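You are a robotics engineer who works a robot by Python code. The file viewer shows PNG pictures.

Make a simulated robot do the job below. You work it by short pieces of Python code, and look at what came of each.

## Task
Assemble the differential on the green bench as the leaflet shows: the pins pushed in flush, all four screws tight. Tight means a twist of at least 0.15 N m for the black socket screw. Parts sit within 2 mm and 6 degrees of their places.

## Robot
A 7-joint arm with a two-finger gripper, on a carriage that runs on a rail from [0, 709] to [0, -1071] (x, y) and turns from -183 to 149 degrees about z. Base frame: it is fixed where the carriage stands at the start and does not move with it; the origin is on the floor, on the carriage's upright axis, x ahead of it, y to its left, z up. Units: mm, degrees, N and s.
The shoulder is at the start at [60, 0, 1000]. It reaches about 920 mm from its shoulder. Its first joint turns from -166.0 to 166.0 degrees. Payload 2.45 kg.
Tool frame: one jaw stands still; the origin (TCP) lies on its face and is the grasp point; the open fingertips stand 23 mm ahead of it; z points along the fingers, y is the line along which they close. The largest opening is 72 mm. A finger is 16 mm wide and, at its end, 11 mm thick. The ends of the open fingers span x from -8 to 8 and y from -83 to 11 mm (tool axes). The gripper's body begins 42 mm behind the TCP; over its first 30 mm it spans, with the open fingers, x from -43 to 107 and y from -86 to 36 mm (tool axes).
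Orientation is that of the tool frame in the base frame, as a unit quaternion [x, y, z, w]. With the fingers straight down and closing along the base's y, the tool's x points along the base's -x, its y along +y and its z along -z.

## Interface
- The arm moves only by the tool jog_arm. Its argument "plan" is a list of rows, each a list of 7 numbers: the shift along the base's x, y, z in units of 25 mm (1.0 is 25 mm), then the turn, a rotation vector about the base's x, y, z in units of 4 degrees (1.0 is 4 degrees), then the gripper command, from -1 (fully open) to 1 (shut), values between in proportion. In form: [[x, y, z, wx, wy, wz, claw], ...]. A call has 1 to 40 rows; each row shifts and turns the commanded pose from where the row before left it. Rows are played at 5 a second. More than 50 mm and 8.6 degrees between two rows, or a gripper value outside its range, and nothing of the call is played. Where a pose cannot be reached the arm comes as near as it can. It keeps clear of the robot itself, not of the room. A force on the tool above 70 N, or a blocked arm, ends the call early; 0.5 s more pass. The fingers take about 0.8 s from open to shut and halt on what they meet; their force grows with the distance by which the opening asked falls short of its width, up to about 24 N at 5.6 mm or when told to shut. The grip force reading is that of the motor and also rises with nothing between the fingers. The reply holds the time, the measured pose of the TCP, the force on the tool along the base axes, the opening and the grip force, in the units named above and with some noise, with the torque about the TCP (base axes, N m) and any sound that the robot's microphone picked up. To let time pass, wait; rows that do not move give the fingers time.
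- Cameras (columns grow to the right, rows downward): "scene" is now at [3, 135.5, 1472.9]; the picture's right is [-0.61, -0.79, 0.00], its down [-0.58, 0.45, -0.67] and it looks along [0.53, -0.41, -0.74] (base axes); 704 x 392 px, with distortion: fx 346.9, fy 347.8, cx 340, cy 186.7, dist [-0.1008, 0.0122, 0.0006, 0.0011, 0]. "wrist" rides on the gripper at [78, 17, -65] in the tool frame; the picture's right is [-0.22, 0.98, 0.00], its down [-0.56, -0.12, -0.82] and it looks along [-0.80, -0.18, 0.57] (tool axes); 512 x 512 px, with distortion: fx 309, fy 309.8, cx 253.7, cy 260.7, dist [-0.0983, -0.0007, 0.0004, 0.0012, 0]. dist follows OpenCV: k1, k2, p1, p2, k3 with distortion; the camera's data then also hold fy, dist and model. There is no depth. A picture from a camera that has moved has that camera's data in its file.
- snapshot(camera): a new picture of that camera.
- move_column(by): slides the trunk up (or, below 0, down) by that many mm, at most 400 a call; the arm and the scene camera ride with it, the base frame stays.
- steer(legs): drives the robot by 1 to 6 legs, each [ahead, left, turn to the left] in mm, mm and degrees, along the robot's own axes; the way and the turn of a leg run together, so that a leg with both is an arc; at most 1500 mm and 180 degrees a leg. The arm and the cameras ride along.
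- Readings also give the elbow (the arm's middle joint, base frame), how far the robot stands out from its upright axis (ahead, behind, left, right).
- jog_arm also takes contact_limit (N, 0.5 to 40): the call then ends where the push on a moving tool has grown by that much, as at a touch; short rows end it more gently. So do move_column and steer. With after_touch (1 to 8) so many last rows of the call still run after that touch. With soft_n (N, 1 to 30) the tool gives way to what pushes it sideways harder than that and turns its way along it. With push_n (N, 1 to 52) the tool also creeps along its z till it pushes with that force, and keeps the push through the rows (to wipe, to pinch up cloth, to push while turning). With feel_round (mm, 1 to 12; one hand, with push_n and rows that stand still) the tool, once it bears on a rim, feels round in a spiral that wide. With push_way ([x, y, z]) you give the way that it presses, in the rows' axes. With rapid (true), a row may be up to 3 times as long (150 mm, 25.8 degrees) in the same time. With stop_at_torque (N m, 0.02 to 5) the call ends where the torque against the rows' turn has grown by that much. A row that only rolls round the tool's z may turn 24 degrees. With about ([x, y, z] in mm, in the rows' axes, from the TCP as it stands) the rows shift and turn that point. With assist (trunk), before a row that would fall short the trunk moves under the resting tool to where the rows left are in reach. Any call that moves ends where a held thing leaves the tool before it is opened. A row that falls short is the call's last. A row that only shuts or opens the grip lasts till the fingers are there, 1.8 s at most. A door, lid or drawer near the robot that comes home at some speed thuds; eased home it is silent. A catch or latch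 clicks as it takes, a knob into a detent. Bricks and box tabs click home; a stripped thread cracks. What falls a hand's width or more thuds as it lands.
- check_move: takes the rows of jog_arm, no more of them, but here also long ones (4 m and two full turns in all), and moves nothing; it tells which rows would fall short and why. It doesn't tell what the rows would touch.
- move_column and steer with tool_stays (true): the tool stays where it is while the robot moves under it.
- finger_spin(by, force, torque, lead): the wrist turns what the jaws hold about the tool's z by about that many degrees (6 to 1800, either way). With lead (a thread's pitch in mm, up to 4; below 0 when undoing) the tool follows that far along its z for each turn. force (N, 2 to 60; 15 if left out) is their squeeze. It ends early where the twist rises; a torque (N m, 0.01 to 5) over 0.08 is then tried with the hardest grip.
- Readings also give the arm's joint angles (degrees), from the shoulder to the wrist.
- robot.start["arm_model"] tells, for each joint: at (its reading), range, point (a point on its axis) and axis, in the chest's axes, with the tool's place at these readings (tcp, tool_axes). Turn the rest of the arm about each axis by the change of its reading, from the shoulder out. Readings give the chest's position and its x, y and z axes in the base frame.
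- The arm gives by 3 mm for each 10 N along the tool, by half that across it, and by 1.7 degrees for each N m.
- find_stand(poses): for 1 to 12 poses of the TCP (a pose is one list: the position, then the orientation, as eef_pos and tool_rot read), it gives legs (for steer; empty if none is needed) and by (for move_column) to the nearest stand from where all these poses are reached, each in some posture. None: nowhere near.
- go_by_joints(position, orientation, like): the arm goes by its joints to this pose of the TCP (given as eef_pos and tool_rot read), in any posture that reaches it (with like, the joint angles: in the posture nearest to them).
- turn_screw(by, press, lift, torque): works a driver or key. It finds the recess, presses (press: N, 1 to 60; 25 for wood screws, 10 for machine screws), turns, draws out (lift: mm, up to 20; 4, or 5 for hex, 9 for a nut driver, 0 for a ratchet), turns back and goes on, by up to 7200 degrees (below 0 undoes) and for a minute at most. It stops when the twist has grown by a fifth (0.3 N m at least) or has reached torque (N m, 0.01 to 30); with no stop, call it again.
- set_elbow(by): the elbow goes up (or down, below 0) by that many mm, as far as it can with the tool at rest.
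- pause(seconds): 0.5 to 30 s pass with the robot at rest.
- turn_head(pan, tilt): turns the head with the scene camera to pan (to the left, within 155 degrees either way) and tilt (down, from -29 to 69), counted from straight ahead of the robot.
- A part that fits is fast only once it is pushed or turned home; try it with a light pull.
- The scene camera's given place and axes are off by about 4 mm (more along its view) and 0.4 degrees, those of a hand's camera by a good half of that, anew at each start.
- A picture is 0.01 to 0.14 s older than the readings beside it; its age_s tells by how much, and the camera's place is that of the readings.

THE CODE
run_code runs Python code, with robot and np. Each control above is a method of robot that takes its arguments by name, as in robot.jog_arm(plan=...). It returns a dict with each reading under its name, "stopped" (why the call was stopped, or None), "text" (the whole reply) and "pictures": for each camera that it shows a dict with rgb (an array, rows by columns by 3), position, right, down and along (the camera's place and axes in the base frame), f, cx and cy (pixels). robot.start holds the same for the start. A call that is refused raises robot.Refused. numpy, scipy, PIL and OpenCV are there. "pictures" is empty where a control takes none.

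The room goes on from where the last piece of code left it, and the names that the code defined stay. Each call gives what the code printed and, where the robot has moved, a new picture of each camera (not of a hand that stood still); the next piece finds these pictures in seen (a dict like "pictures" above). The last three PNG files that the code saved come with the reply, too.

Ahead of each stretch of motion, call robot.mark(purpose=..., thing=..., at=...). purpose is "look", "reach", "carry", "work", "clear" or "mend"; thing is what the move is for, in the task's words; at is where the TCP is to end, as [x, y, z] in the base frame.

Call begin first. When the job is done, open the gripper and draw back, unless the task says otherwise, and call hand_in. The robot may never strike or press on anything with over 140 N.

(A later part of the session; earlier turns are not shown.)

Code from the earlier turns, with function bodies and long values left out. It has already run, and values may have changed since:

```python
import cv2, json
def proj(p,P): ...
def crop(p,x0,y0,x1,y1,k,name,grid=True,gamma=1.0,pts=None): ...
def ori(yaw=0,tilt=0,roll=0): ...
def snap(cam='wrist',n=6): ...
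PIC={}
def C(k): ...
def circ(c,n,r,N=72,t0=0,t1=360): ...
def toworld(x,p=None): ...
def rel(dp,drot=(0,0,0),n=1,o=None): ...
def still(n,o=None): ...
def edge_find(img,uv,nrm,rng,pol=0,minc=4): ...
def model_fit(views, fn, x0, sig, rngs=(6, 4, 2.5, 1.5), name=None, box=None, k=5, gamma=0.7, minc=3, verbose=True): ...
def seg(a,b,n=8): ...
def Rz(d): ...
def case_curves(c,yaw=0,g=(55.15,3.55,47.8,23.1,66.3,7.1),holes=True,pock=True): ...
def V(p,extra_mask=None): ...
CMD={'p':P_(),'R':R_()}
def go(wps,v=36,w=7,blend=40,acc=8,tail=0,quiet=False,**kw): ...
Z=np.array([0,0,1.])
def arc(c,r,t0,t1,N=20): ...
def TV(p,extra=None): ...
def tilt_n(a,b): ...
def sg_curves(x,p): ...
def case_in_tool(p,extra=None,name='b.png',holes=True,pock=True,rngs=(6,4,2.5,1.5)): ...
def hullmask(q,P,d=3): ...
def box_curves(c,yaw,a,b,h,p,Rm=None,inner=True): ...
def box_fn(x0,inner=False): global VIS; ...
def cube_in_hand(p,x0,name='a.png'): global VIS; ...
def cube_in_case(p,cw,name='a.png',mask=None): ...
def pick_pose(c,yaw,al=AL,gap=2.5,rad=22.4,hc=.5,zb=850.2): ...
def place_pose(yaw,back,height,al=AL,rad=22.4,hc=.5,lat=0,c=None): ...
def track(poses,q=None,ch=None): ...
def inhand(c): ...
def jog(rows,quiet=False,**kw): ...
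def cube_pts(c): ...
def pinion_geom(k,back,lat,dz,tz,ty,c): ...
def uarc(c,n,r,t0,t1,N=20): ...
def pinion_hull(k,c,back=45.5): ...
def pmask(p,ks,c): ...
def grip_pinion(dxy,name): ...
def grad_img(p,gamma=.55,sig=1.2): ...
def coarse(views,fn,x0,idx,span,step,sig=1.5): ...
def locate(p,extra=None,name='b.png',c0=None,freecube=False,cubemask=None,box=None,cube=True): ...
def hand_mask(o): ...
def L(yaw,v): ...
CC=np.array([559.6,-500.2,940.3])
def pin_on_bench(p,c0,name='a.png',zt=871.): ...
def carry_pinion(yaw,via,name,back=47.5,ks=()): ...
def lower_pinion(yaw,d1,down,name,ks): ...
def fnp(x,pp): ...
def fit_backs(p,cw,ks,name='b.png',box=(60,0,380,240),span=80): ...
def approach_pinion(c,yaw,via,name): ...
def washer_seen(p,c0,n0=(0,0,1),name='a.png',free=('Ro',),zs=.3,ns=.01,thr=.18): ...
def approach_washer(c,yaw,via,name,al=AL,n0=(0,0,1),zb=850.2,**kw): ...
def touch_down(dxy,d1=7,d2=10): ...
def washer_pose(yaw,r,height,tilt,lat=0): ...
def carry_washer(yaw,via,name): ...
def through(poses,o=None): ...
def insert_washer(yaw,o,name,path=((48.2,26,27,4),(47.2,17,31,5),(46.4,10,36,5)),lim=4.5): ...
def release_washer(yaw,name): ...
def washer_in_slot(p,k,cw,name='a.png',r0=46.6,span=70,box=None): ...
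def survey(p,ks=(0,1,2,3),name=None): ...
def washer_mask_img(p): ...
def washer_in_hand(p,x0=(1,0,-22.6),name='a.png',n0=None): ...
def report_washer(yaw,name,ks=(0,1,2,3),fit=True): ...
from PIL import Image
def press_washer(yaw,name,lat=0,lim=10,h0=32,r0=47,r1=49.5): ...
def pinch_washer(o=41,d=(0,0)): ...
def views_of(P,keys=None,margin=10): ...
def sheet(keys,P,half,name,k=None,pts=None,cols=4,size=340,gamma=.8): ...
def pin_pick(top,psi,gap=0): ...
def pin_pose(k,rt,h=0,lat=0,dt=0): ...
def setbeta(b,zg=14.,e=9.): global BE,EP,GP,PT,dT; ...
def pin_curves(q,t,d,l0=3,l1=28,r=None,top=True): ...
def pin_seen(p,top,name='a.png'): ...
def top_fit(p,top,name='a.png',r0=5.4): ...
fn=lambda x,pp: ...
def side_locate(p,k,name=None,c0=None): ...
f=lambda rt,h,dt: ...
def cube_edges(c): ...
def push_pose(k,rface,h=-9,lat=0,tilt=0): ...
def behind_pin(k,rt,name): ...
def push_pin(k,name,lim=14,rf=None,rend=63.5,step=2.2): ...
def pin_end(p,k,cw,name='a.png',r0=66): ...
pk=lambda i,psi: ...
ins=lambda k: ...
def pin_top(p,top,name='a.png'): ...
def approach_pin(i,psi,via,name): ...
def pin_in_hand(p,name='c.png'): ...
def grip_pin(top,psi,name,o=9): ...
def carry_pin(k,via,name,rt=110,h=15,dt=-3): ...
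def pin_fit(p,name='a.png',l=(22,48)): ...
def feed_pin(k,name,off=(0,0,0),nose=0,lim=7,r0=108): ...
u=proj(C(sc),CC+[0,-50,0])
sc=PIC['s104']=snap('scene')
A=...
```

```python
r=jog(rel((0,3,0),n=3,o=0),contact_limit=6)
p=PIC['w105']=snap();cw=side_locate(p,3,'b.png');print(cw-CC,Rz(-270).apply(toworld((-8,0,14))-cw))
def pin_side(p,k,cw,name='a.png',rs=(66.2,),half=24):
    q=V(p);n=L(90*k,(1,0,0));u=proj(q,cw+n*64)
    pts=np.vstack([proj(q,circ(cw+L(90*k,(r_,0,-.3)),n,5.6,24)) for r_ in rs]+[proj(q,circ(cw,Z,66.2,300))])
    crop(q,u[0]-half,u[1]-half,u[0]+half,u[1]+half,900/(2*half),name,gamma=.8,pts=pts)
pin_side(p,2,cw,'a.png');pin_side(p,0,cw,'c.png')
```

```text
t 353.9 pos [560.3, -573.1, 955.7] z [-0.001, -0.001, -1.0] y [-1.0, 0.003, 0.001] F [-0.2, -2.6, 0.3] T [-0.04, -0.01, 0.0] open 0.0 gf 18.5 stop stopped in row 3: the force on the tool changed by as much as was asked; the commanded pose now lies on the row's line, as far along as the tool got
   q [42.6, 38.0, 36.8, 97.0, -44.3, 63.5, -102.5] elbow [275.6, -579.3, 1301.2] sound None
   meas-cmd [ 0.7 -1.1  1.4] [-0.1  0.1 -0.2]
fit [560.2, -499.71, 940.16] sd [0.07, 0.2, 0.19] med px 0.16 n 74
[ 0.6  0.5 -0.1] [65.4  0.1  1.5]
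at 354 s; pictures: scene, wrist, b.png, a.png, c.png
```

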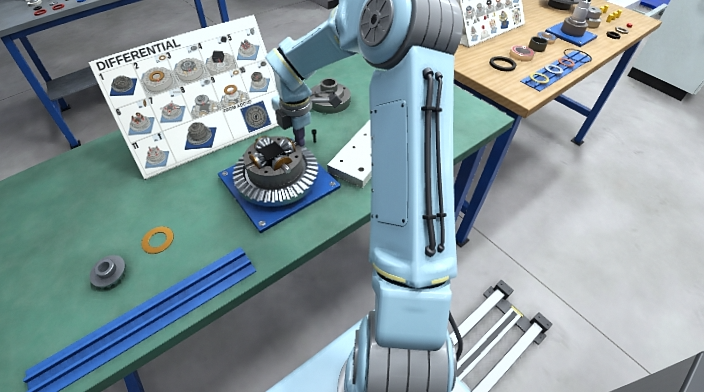

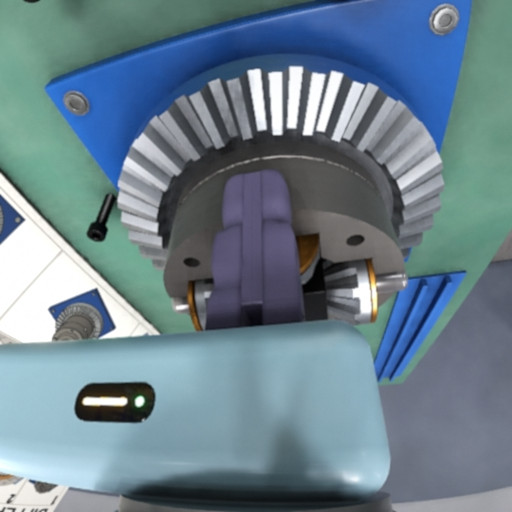

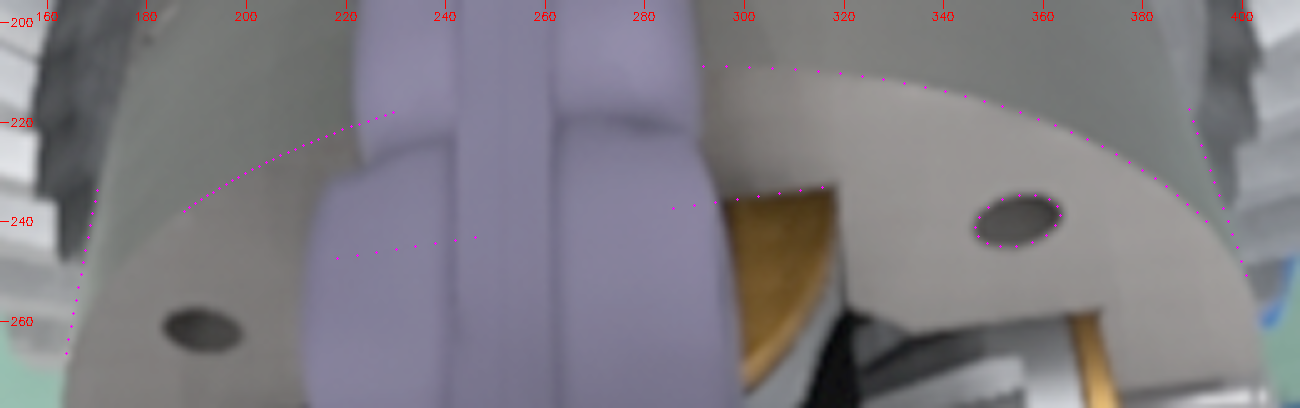

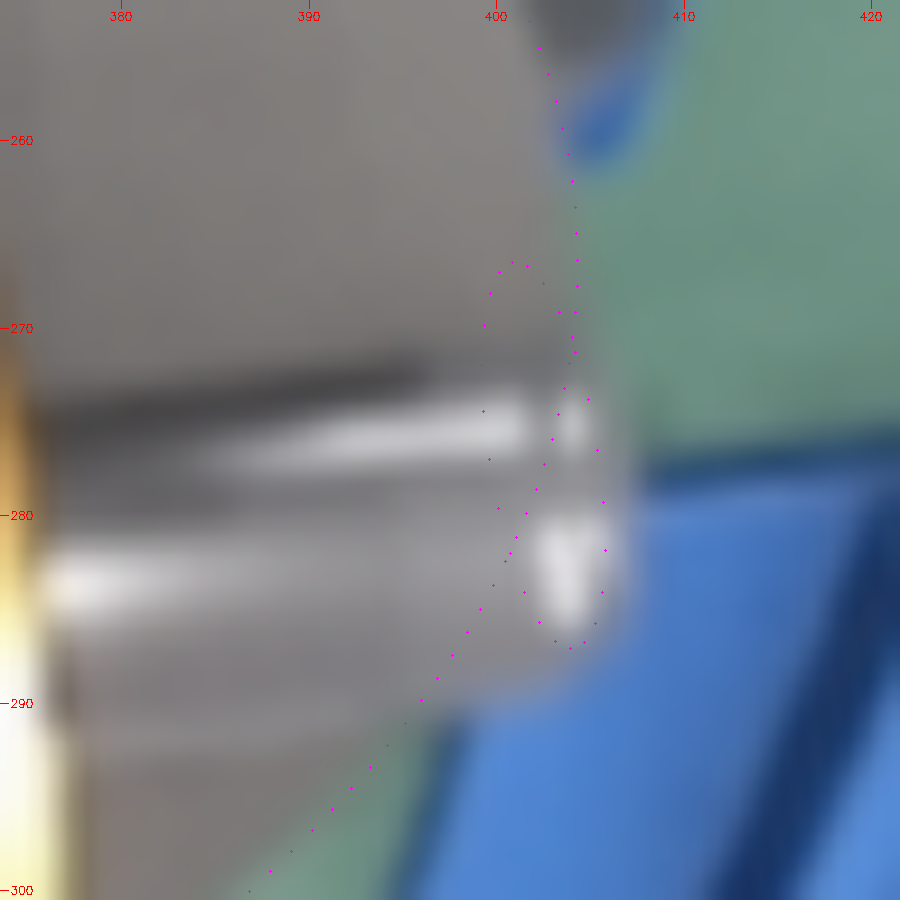

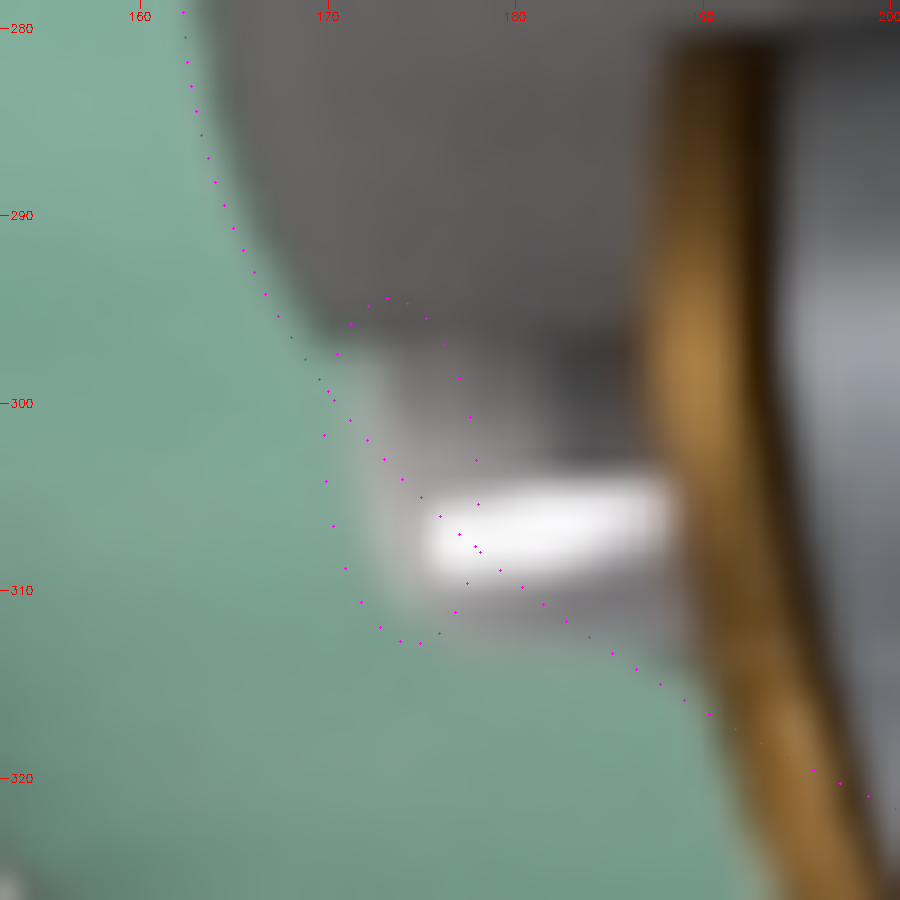

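```python
p0=CMD['p']
x=approach_pin(3,30,[(p0+[0,-14,6],None,4),(p0+[-5,-50,50],ori(80,-5),26)],'w106')
```

```text
every row is in reach
t 358.6 pos [515.8, -822.5, 934.9] z [-0.784, -0.453, -0.425] y [-0.502, 0.865, 0.003] F [0.0, 0.2, 0.2] T [0.02, 0.0, -0.01] open 25.5 gf 0.1 stop None
   q [24.3, 65.3, -11.4, 54.6, -85.3, 120.5, -94.5] elbow [405.8, -574.0, 1135.4] sound None
   meas-cmd [-0.1 -0.7  3. ] [ 0.2 -0.1  0.1]
pin top [ 511.2 -838.9  911. ] off [ 0.3 -0.3  0. ]
at 359 s; pictures: scene, wrist, a.png
```

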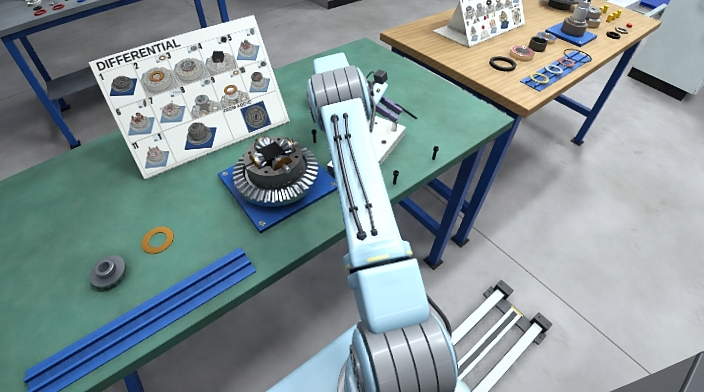

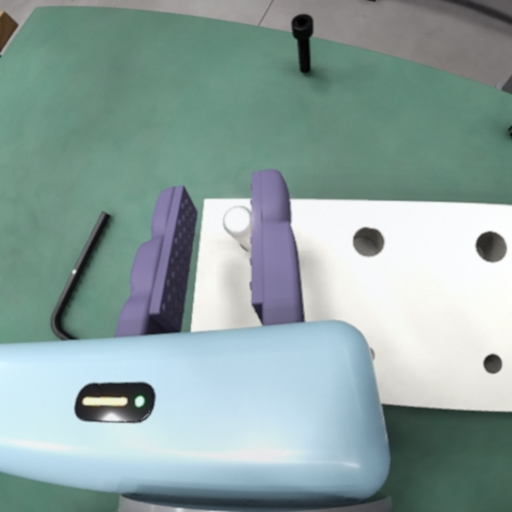

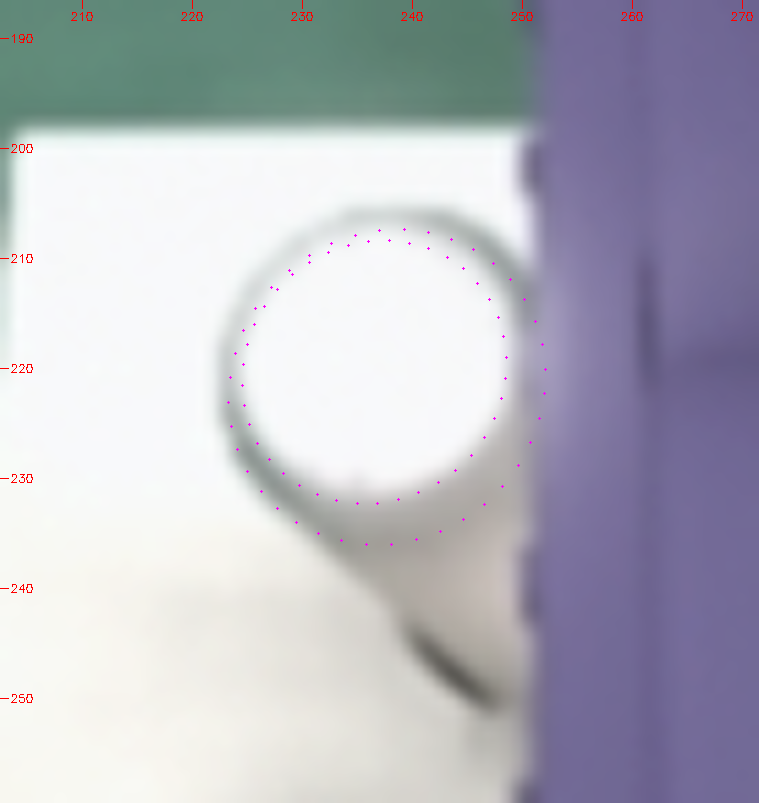

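```python
CMD['p']=CMD['p']+[0.2,-.3,.9]
xh=grip_pin(np.array([510.6,-838.8,911]),30,'w107')
```

```text
t 361.3 pos [516.9, -825.8, 908.0] z [-0.782, -0.456, -0.425] y [-0.502, 0.865, -0.004] F [0.5, 0.2, -0.6] T [0.03, -0.03, 0.01] open 13.0 gf 14.6 stop None
   q [24.8, 67.8, -10.8, 53.5, -84.4, 118.8, -91.9] elbow [409.4, -580.4, 1116.0] sound None
   meas-cmd [-1.2  0.6  0.1] [-0.1 -0.3  0.1]
pin end in hand [ 8.6 -6.1  9.4] nominal [ 8.2 -6.5 10.2]
at 361 s; pictures: scene, wrist, c.png
```

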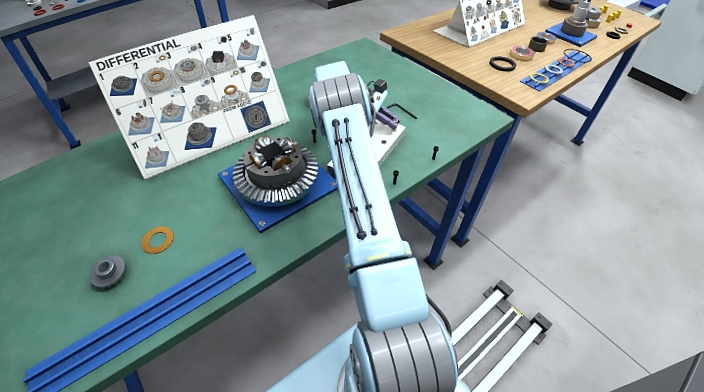

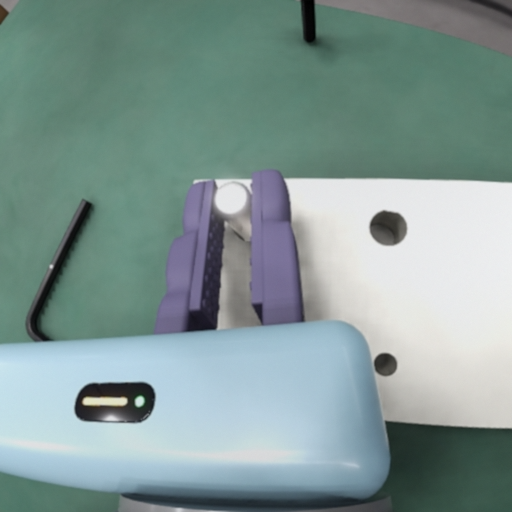

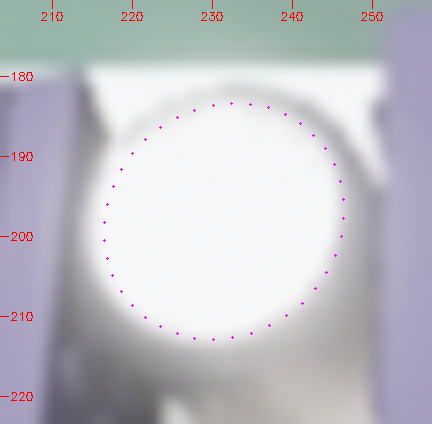

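```python
PT=np.array([8.3,-6.55,10.0])
p0=CMD['p']
cw=carry_pin(1,[(p0+[0,0,60],None,None,16),(np.array([535,-700,1030.]),ori(-5,-32),None),(np.array([558,-500,1045.]),ori(-60,5),None)],'w108')
xf=pin_fit(PIC['w108'],'c.png')
```

```text
every row is in reach
t 367.4 pos [565.6, -395.5, 967.9] z [0.0, -0.377, -0.926] y [1.0, 0.0, 0.0] F [-0.9, 0.4, -0.7] T [0.01, -0.01, 0.0] open 13.0 gf 14.7 stop None
   q [-20.9, 32.7, -16.6, 100.5, -33.0, 60.5, 91.0] elbow [296.1, -331.9, 1320.1] sound None
   meas-cmd [-0.5 -1.4  0.2] [-0.2 -0.  -0. ]
fit [558.92, -501.7, 940.15] sd [0.11, 0.42, 0.19] med px 0.16 n 67
case [-0.7 -1.5 -0.1] trailing end: cam [110.1  -0.1  15.4] reading [108.6   0.5  15.2]
fit [8.9, 9.46, 0.01, -0.0, 5.66] sd [0.21, 0.23, 0.01, 0.01, 0.05] med px 0.18 n 50
pin: end [ 8.9 -6.6  9.5] nose up 0.7 deg yaw -0.1
at 367 s; pictures: scene, wrist, b.png, a.png, c.png
```

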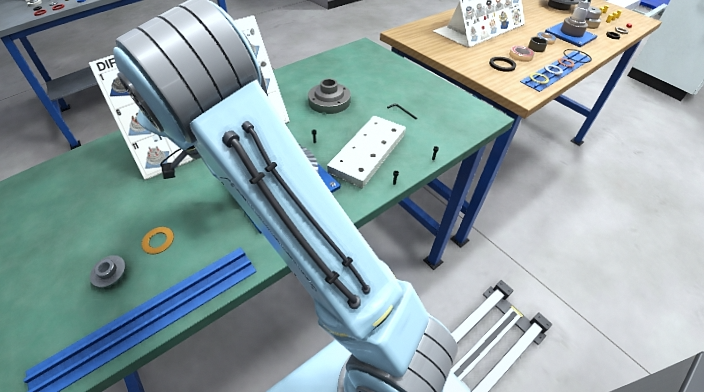

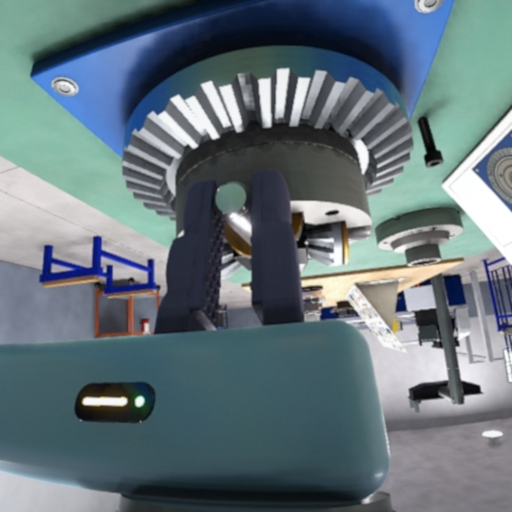

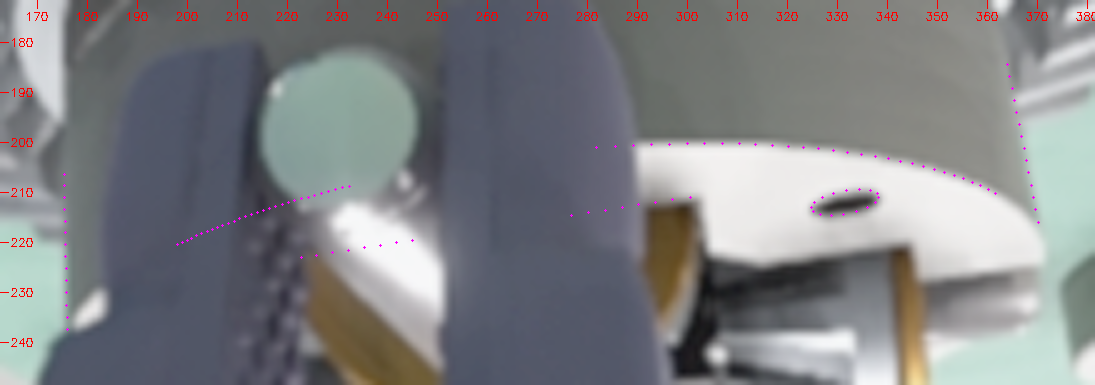

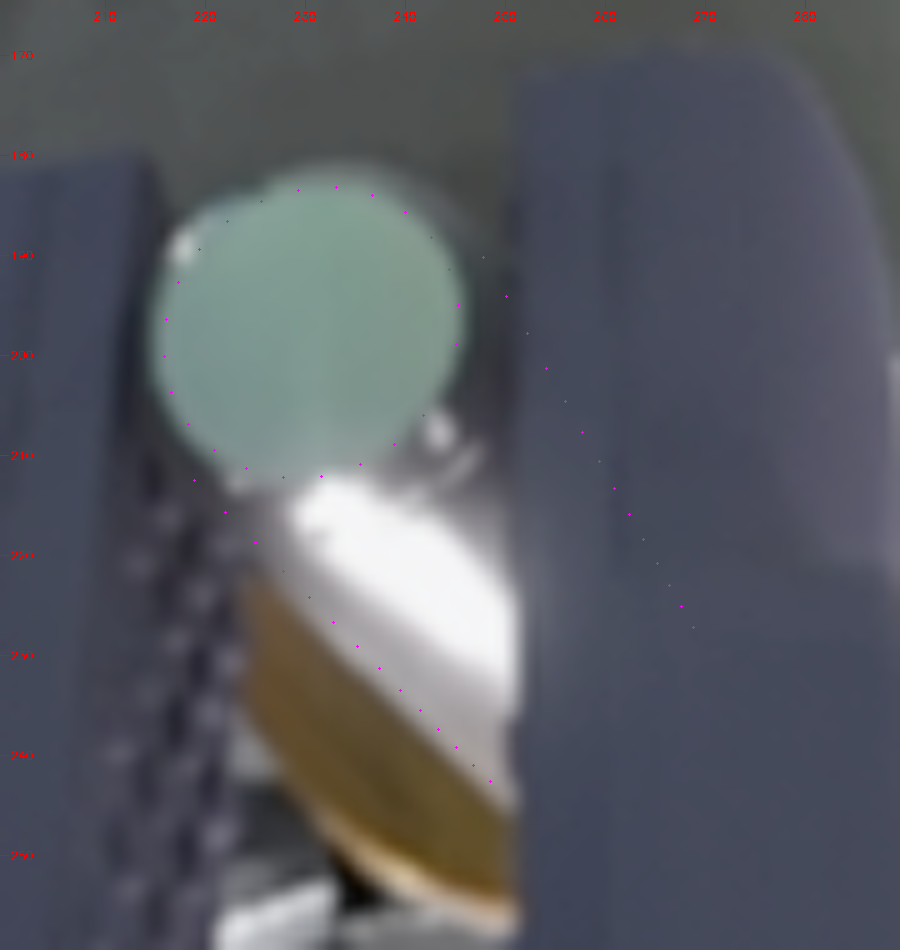

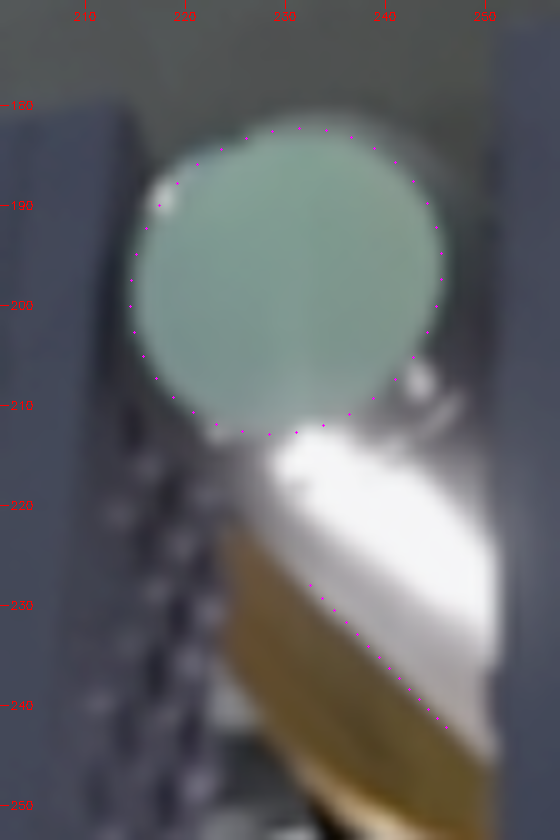

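```python
PT=np.array([8.8,-6.55,9.6])
p=feed_pin(1,'w109',off=(0,0,0),nose=.7)
```

```text
t 370.4 pos [566.2, -415.1, 953.4] z [-0.0, -0.383, -0.924] y [1.0, -0.001, 0.0] F [0.5, -0.6, -0.7] T [-0.07, 0.01, -0.01] open 13.0 gf 14.1 stop None
   q [-19.2, 33.8, -17.1, 101.5, -32.4, 57.3, 91.0] elbow [301.7, -336.6, 1315.5] sound None
   meas-cmd [ 0.1 -1.4  0.6] [-0.2 -0.  -0.1]
fit [560.39, -501.37, 940.36] sd [0.08, 0.22, 0.11] med px 0.14 n 72
case [ 0.8 -1.2  0.1] trailing end: cam [90.7  0.7  0.8] reading [89.6 -0.1  0.9]
at 370 s; pictures: scene, wrist, b.png, a.png
```

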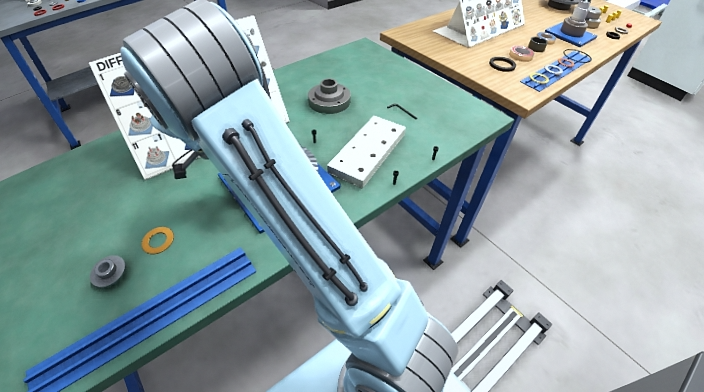

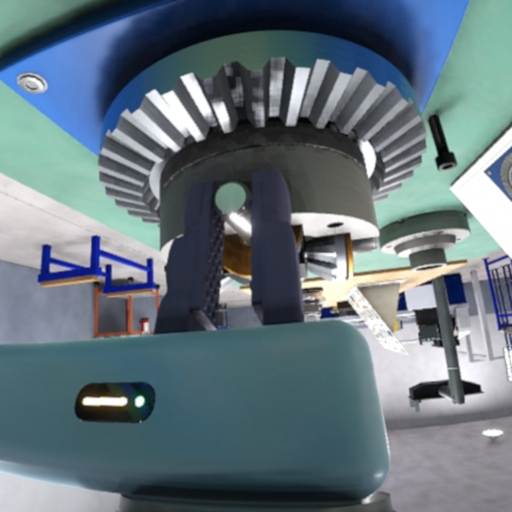

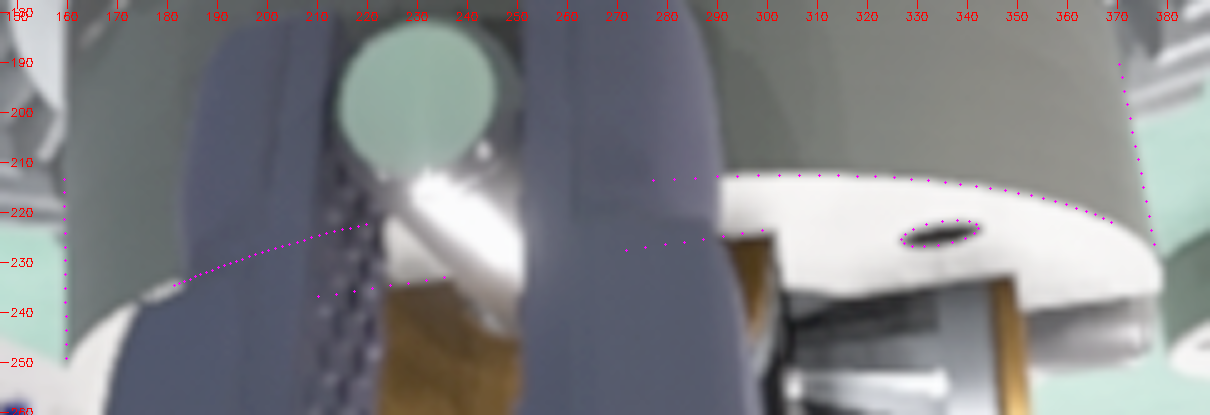

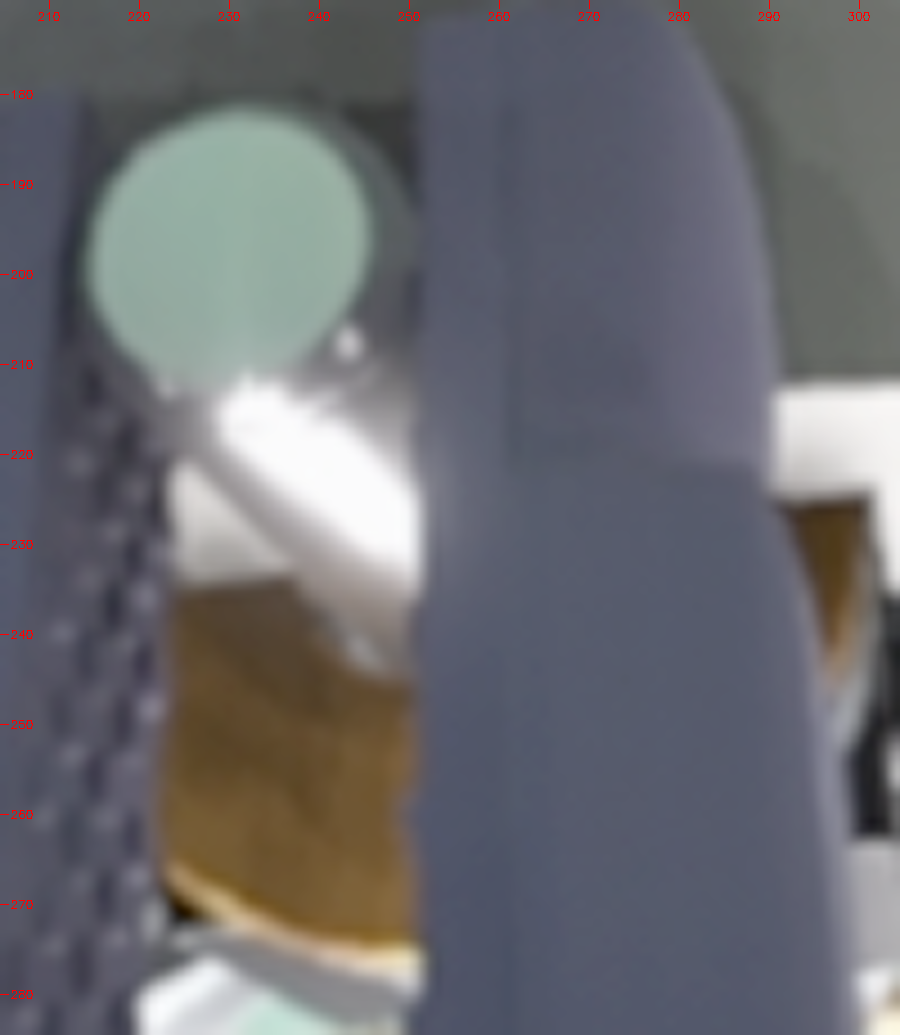

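```python
p=behind_pin(1,91,'w110')
p=push_pin(1,'w111',lim=12,rend=63.6)
cw=side_locate(p,1,'b.png');print(cw-CC,Rz(-90).apply(toworld((-8,0,14))-cw))
pin_side(p,0,cw,'a.png');pin_side(p,2,cw,'c.png')
```

```text
t 373.4 pos [559.3, -395.7, 954.1] z [0.004, -0.004, -1.0] y [1.0, -0.001, 0.004] F [-0.4, -0.4, 0.2] T [0.04, 0.02, 0.04] open 0.1 gf 18.9 stop None
   q [-4.4, 30.3, -3.9, 103.4, -11.9, 54.0, 75.2] elbow [300.9, -391.8, 1329.2] sound None
   meas-cmd [-0.3 -0.5 -0.2] [-0.2 -0.2 -0.1]
t 376.2 pos [558.7, -428.1, 954.0] z [0.003, -0.003, -1.0] y [1.0, -0.001, 0.003] F [2.3, 5.0, 0.4] T [0.13, -0.03, 0.06] open 0.1 gf 18.1 stop None
   q [0.4, 30.2, -2.3, 103.1, -12.9, 54.4, 72.2] elbow [294.2, -410.7, 1327.9] sound None
   meas-cmd [-0.9  0.5 -0.3] [-0.2 -0.2 -0.1]
finger face [64.1  0.9 -0.3]
fit [559.65, -502.75, 939.72] sd [0.08, 0.22, 0.21] med px 0.28 n 88
[ 0.1 -2.5 -0.6] [66.6  0.9  0.3]
at 376 s; pictures: scene, wrist, b.png, a.png, c.png
```

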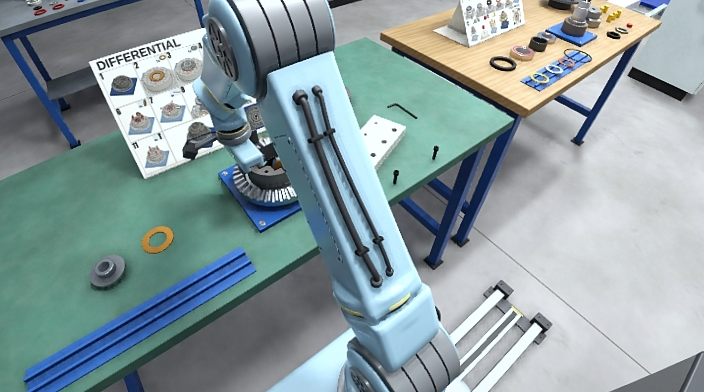

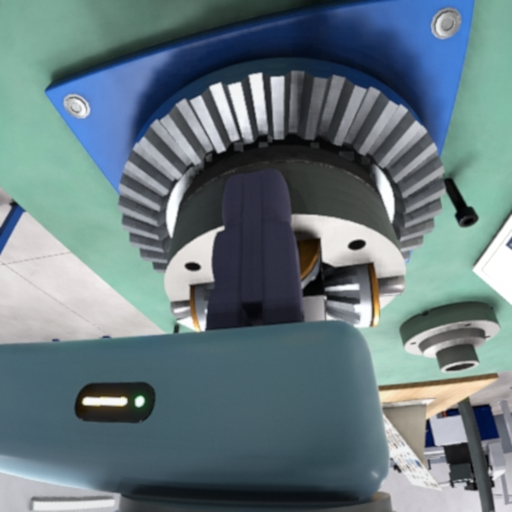

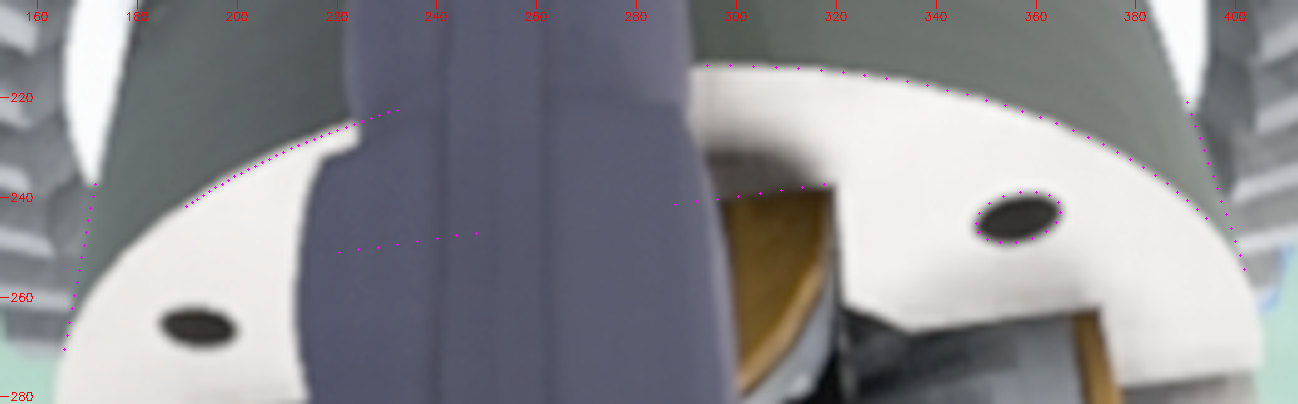

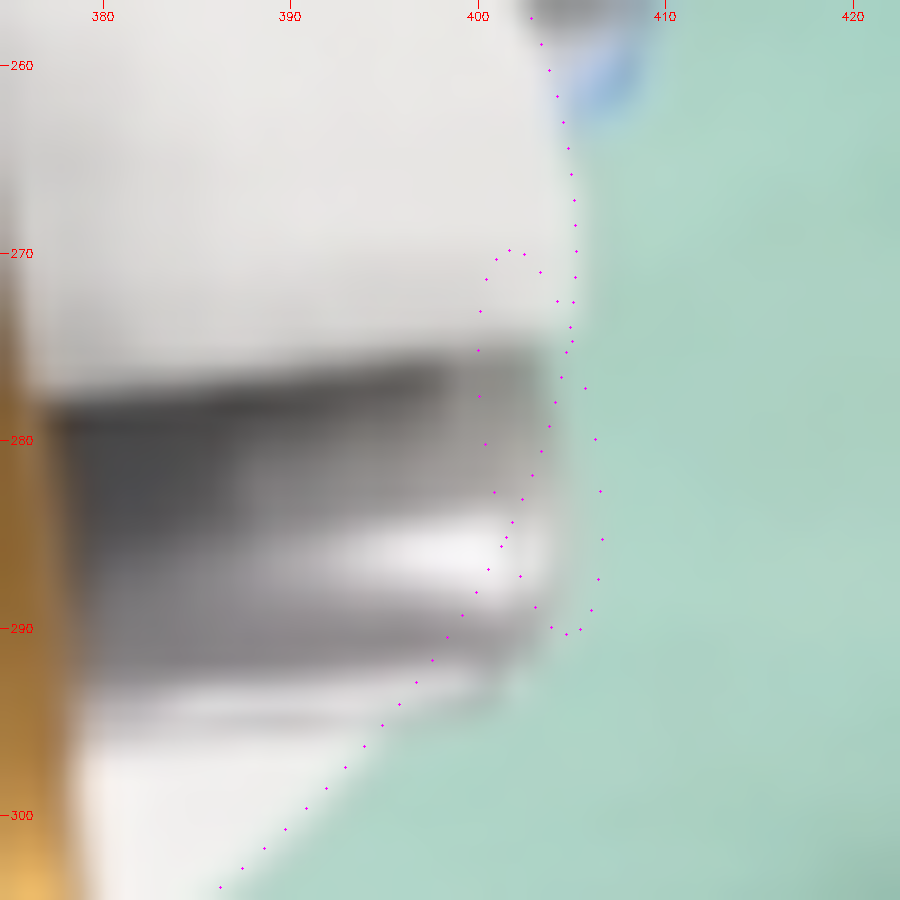

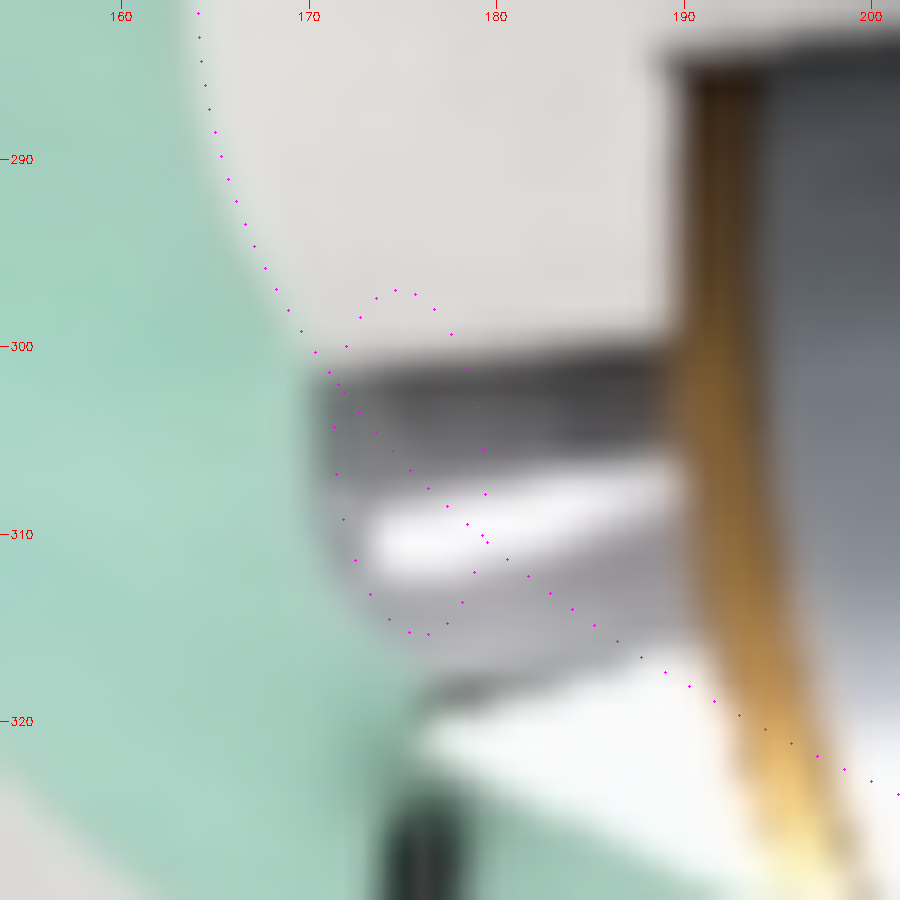

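```python
p0=CMD['p'];tgt=np.array([580,-440,1040.])
robot.mark(purpose='clear',thing='pin',at=tgt.tolist())
r=go([(p0+[0,12,6],None,5),(p0+[2,10,55],None,30),(tgt,ori(-90,0),50)],v=24,blend=20,tail=2)
p=PIC['w112']=snap();x=survey(p,name='b.png');print(x)
pin_end(p,1,x[:3],'a.png',r0=66.2)
sc=PIC['s112']=snap('scene')
```

```text
t 378.0 pos [577.5, -441.6, 1040.5] z [0.001, -0.007, -1.0] y [1.0, -0.001, 0.001] F [-0.7, -0.2, 1.1] T [-0.01, -0.02, -0.02] open 50.5 gf 0.1 stop None
   q [0.9, 26.8, -3.5, 91.9, -18.5, 72.1, 65.3] elbow [278.5, -417.3, 1345.7] sound None
   meas-cmd [-2.5 -1.6  0.5] [-0.4 -0.1 -0.1]
fit [561.17, -500.47, 939.54, -0.66, 0.32, -0.2] sd [0.09, 0.13, 0.21, 0.18, 0.25, 0.4] med px 0.3 n 157
[ 561.2 -500.5  939.5   -0.7    0.3   -0.2]
at 378 s; pictures: scene, wrist, b.png, a.png
```

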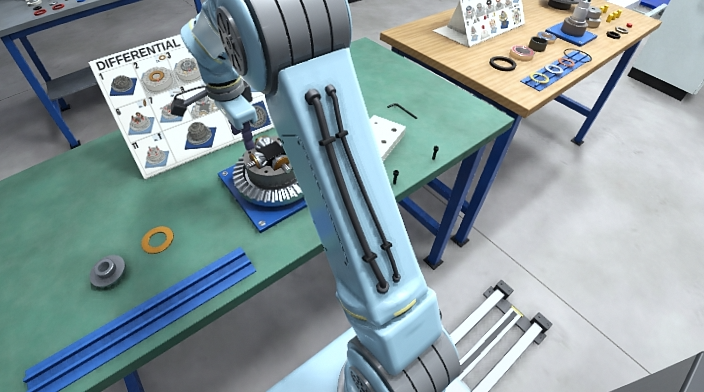

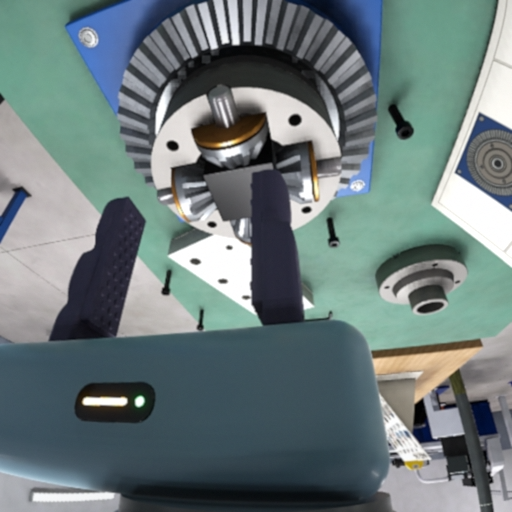

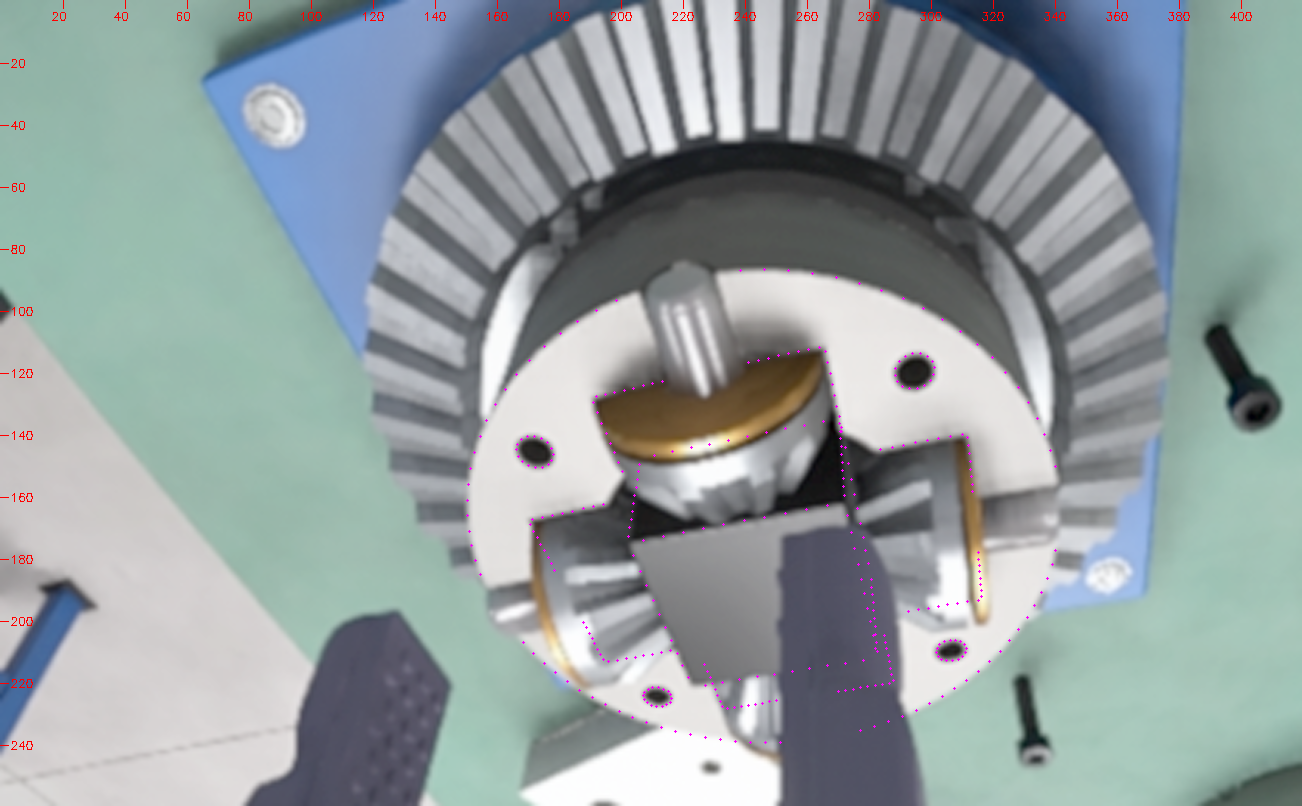

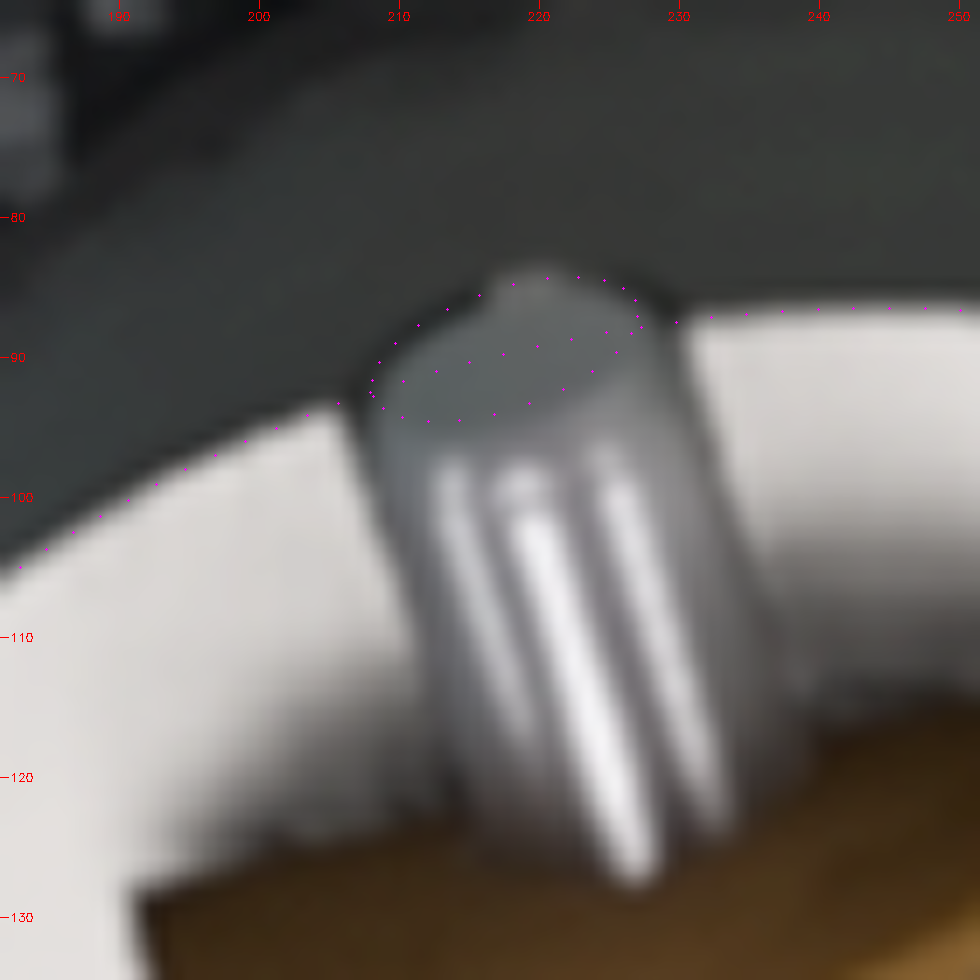

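```python
CUBE=np.array([-.65,.2,0])
g=np.array([551,-90,868.])
vs=sorted([v for v in views_of(g,margin=25) if v[0][0]=='w'],key=lambda v:v[1]);print(vs)
gp=lambda q:np.vstack([circ([551,-90,881.5],Z,18.5,30),circ([551,-90,881.5],Z,11.5,20),circ([551,-90,866],Z,35,40)])
sheet([v[0] for v in vs[:6]]+['s76','s112'],g,55,'a.png',cols=4,size=340,pts=gp)
```

```text
[('w55', 136, [473, 401]), ('w56', 148, [464, 391]), ('w37', 528, [366, 302]), ('w102', 608, [301, 263]), ('w101', 633, [306, 259])]
at 378 s; pictures: a.png
```

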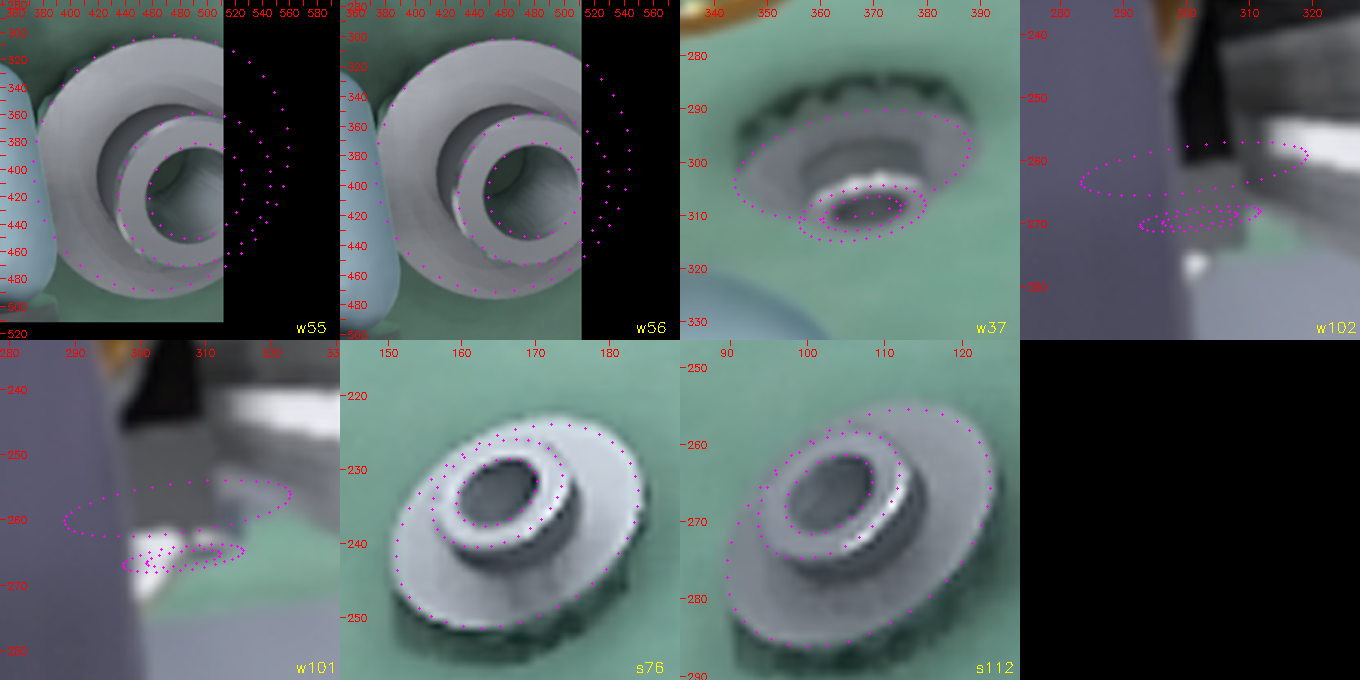

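```python
def gear_curves(x,q):
    c=np.array([x[0],x[1],0.]);v=q['position'][:2]-c[:2];a0=np.arctan2(v[1],v[0])
    ar=lambda r,z,t0,t1,N=24:np.array([c+[r*np.cos(a0+t),r*np.sin(a0+t),z] for t in np.radians(np.linspace(t0,t1,N))])
    return [(ar(x[4],x[2],0,355,40),0),(ar(x[5],x[2],100,260),0),(ar(x[6],x[3],0,355,60),0),(ar(x[5],x[3],-70,70),0)]
vs=[V(PIC['w56']),V(PIC['w55'])]
xg=model_fit(vs,gear_curves,[551.3,-90.5,881.5,867,11.8,18.5,35.3],[3,3,2,2,1,1,1],rngs=(5,3,2,1.5),name='a.png',k=5)
for k in ('w69','w70','w71'):
    q=V(PIC[k]);c0=np.array([574,-200,851.2])
    fn=lambda x,pp:[(circ([x[0],x[1],852.2],Z,x[2],120),0),(circ([x[0],x[1],852.2],Z,x[3],60),0)]
    x=coarse([q],fn,[574,-200,35,19.6],[0,1],(6,6),.5)
    x=model_fit([q],fn,x,[3,3,1,1],rngs=(3,2,1.5),name='b.png',k=5)
```

```text
fit [550.51, -92.07, 883.9, 870.33, 11.43, 17.93, 34.77] sd [0.42, 0.42, 0.91, 1.01, 0.1, 0.16, 0.29] med px 0.4 n 181
fit [573.56, -197.97, 34.97, 19.55] sd [0.11, 0.26, 0.23, 0.22] med px 0.22 n 63
fit [572.05, -199.41, 34.11, 19.77] sd [0.08, 0.23, 0.19, 0.2] med px 0.14 n 66
fit [572.4, -199.09, 34.33, 20.03] sd [0.11, 0.35, 0.32, 0.3] med px 0.15 n 51
at 378 s; pictures: a.png, b.png
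```

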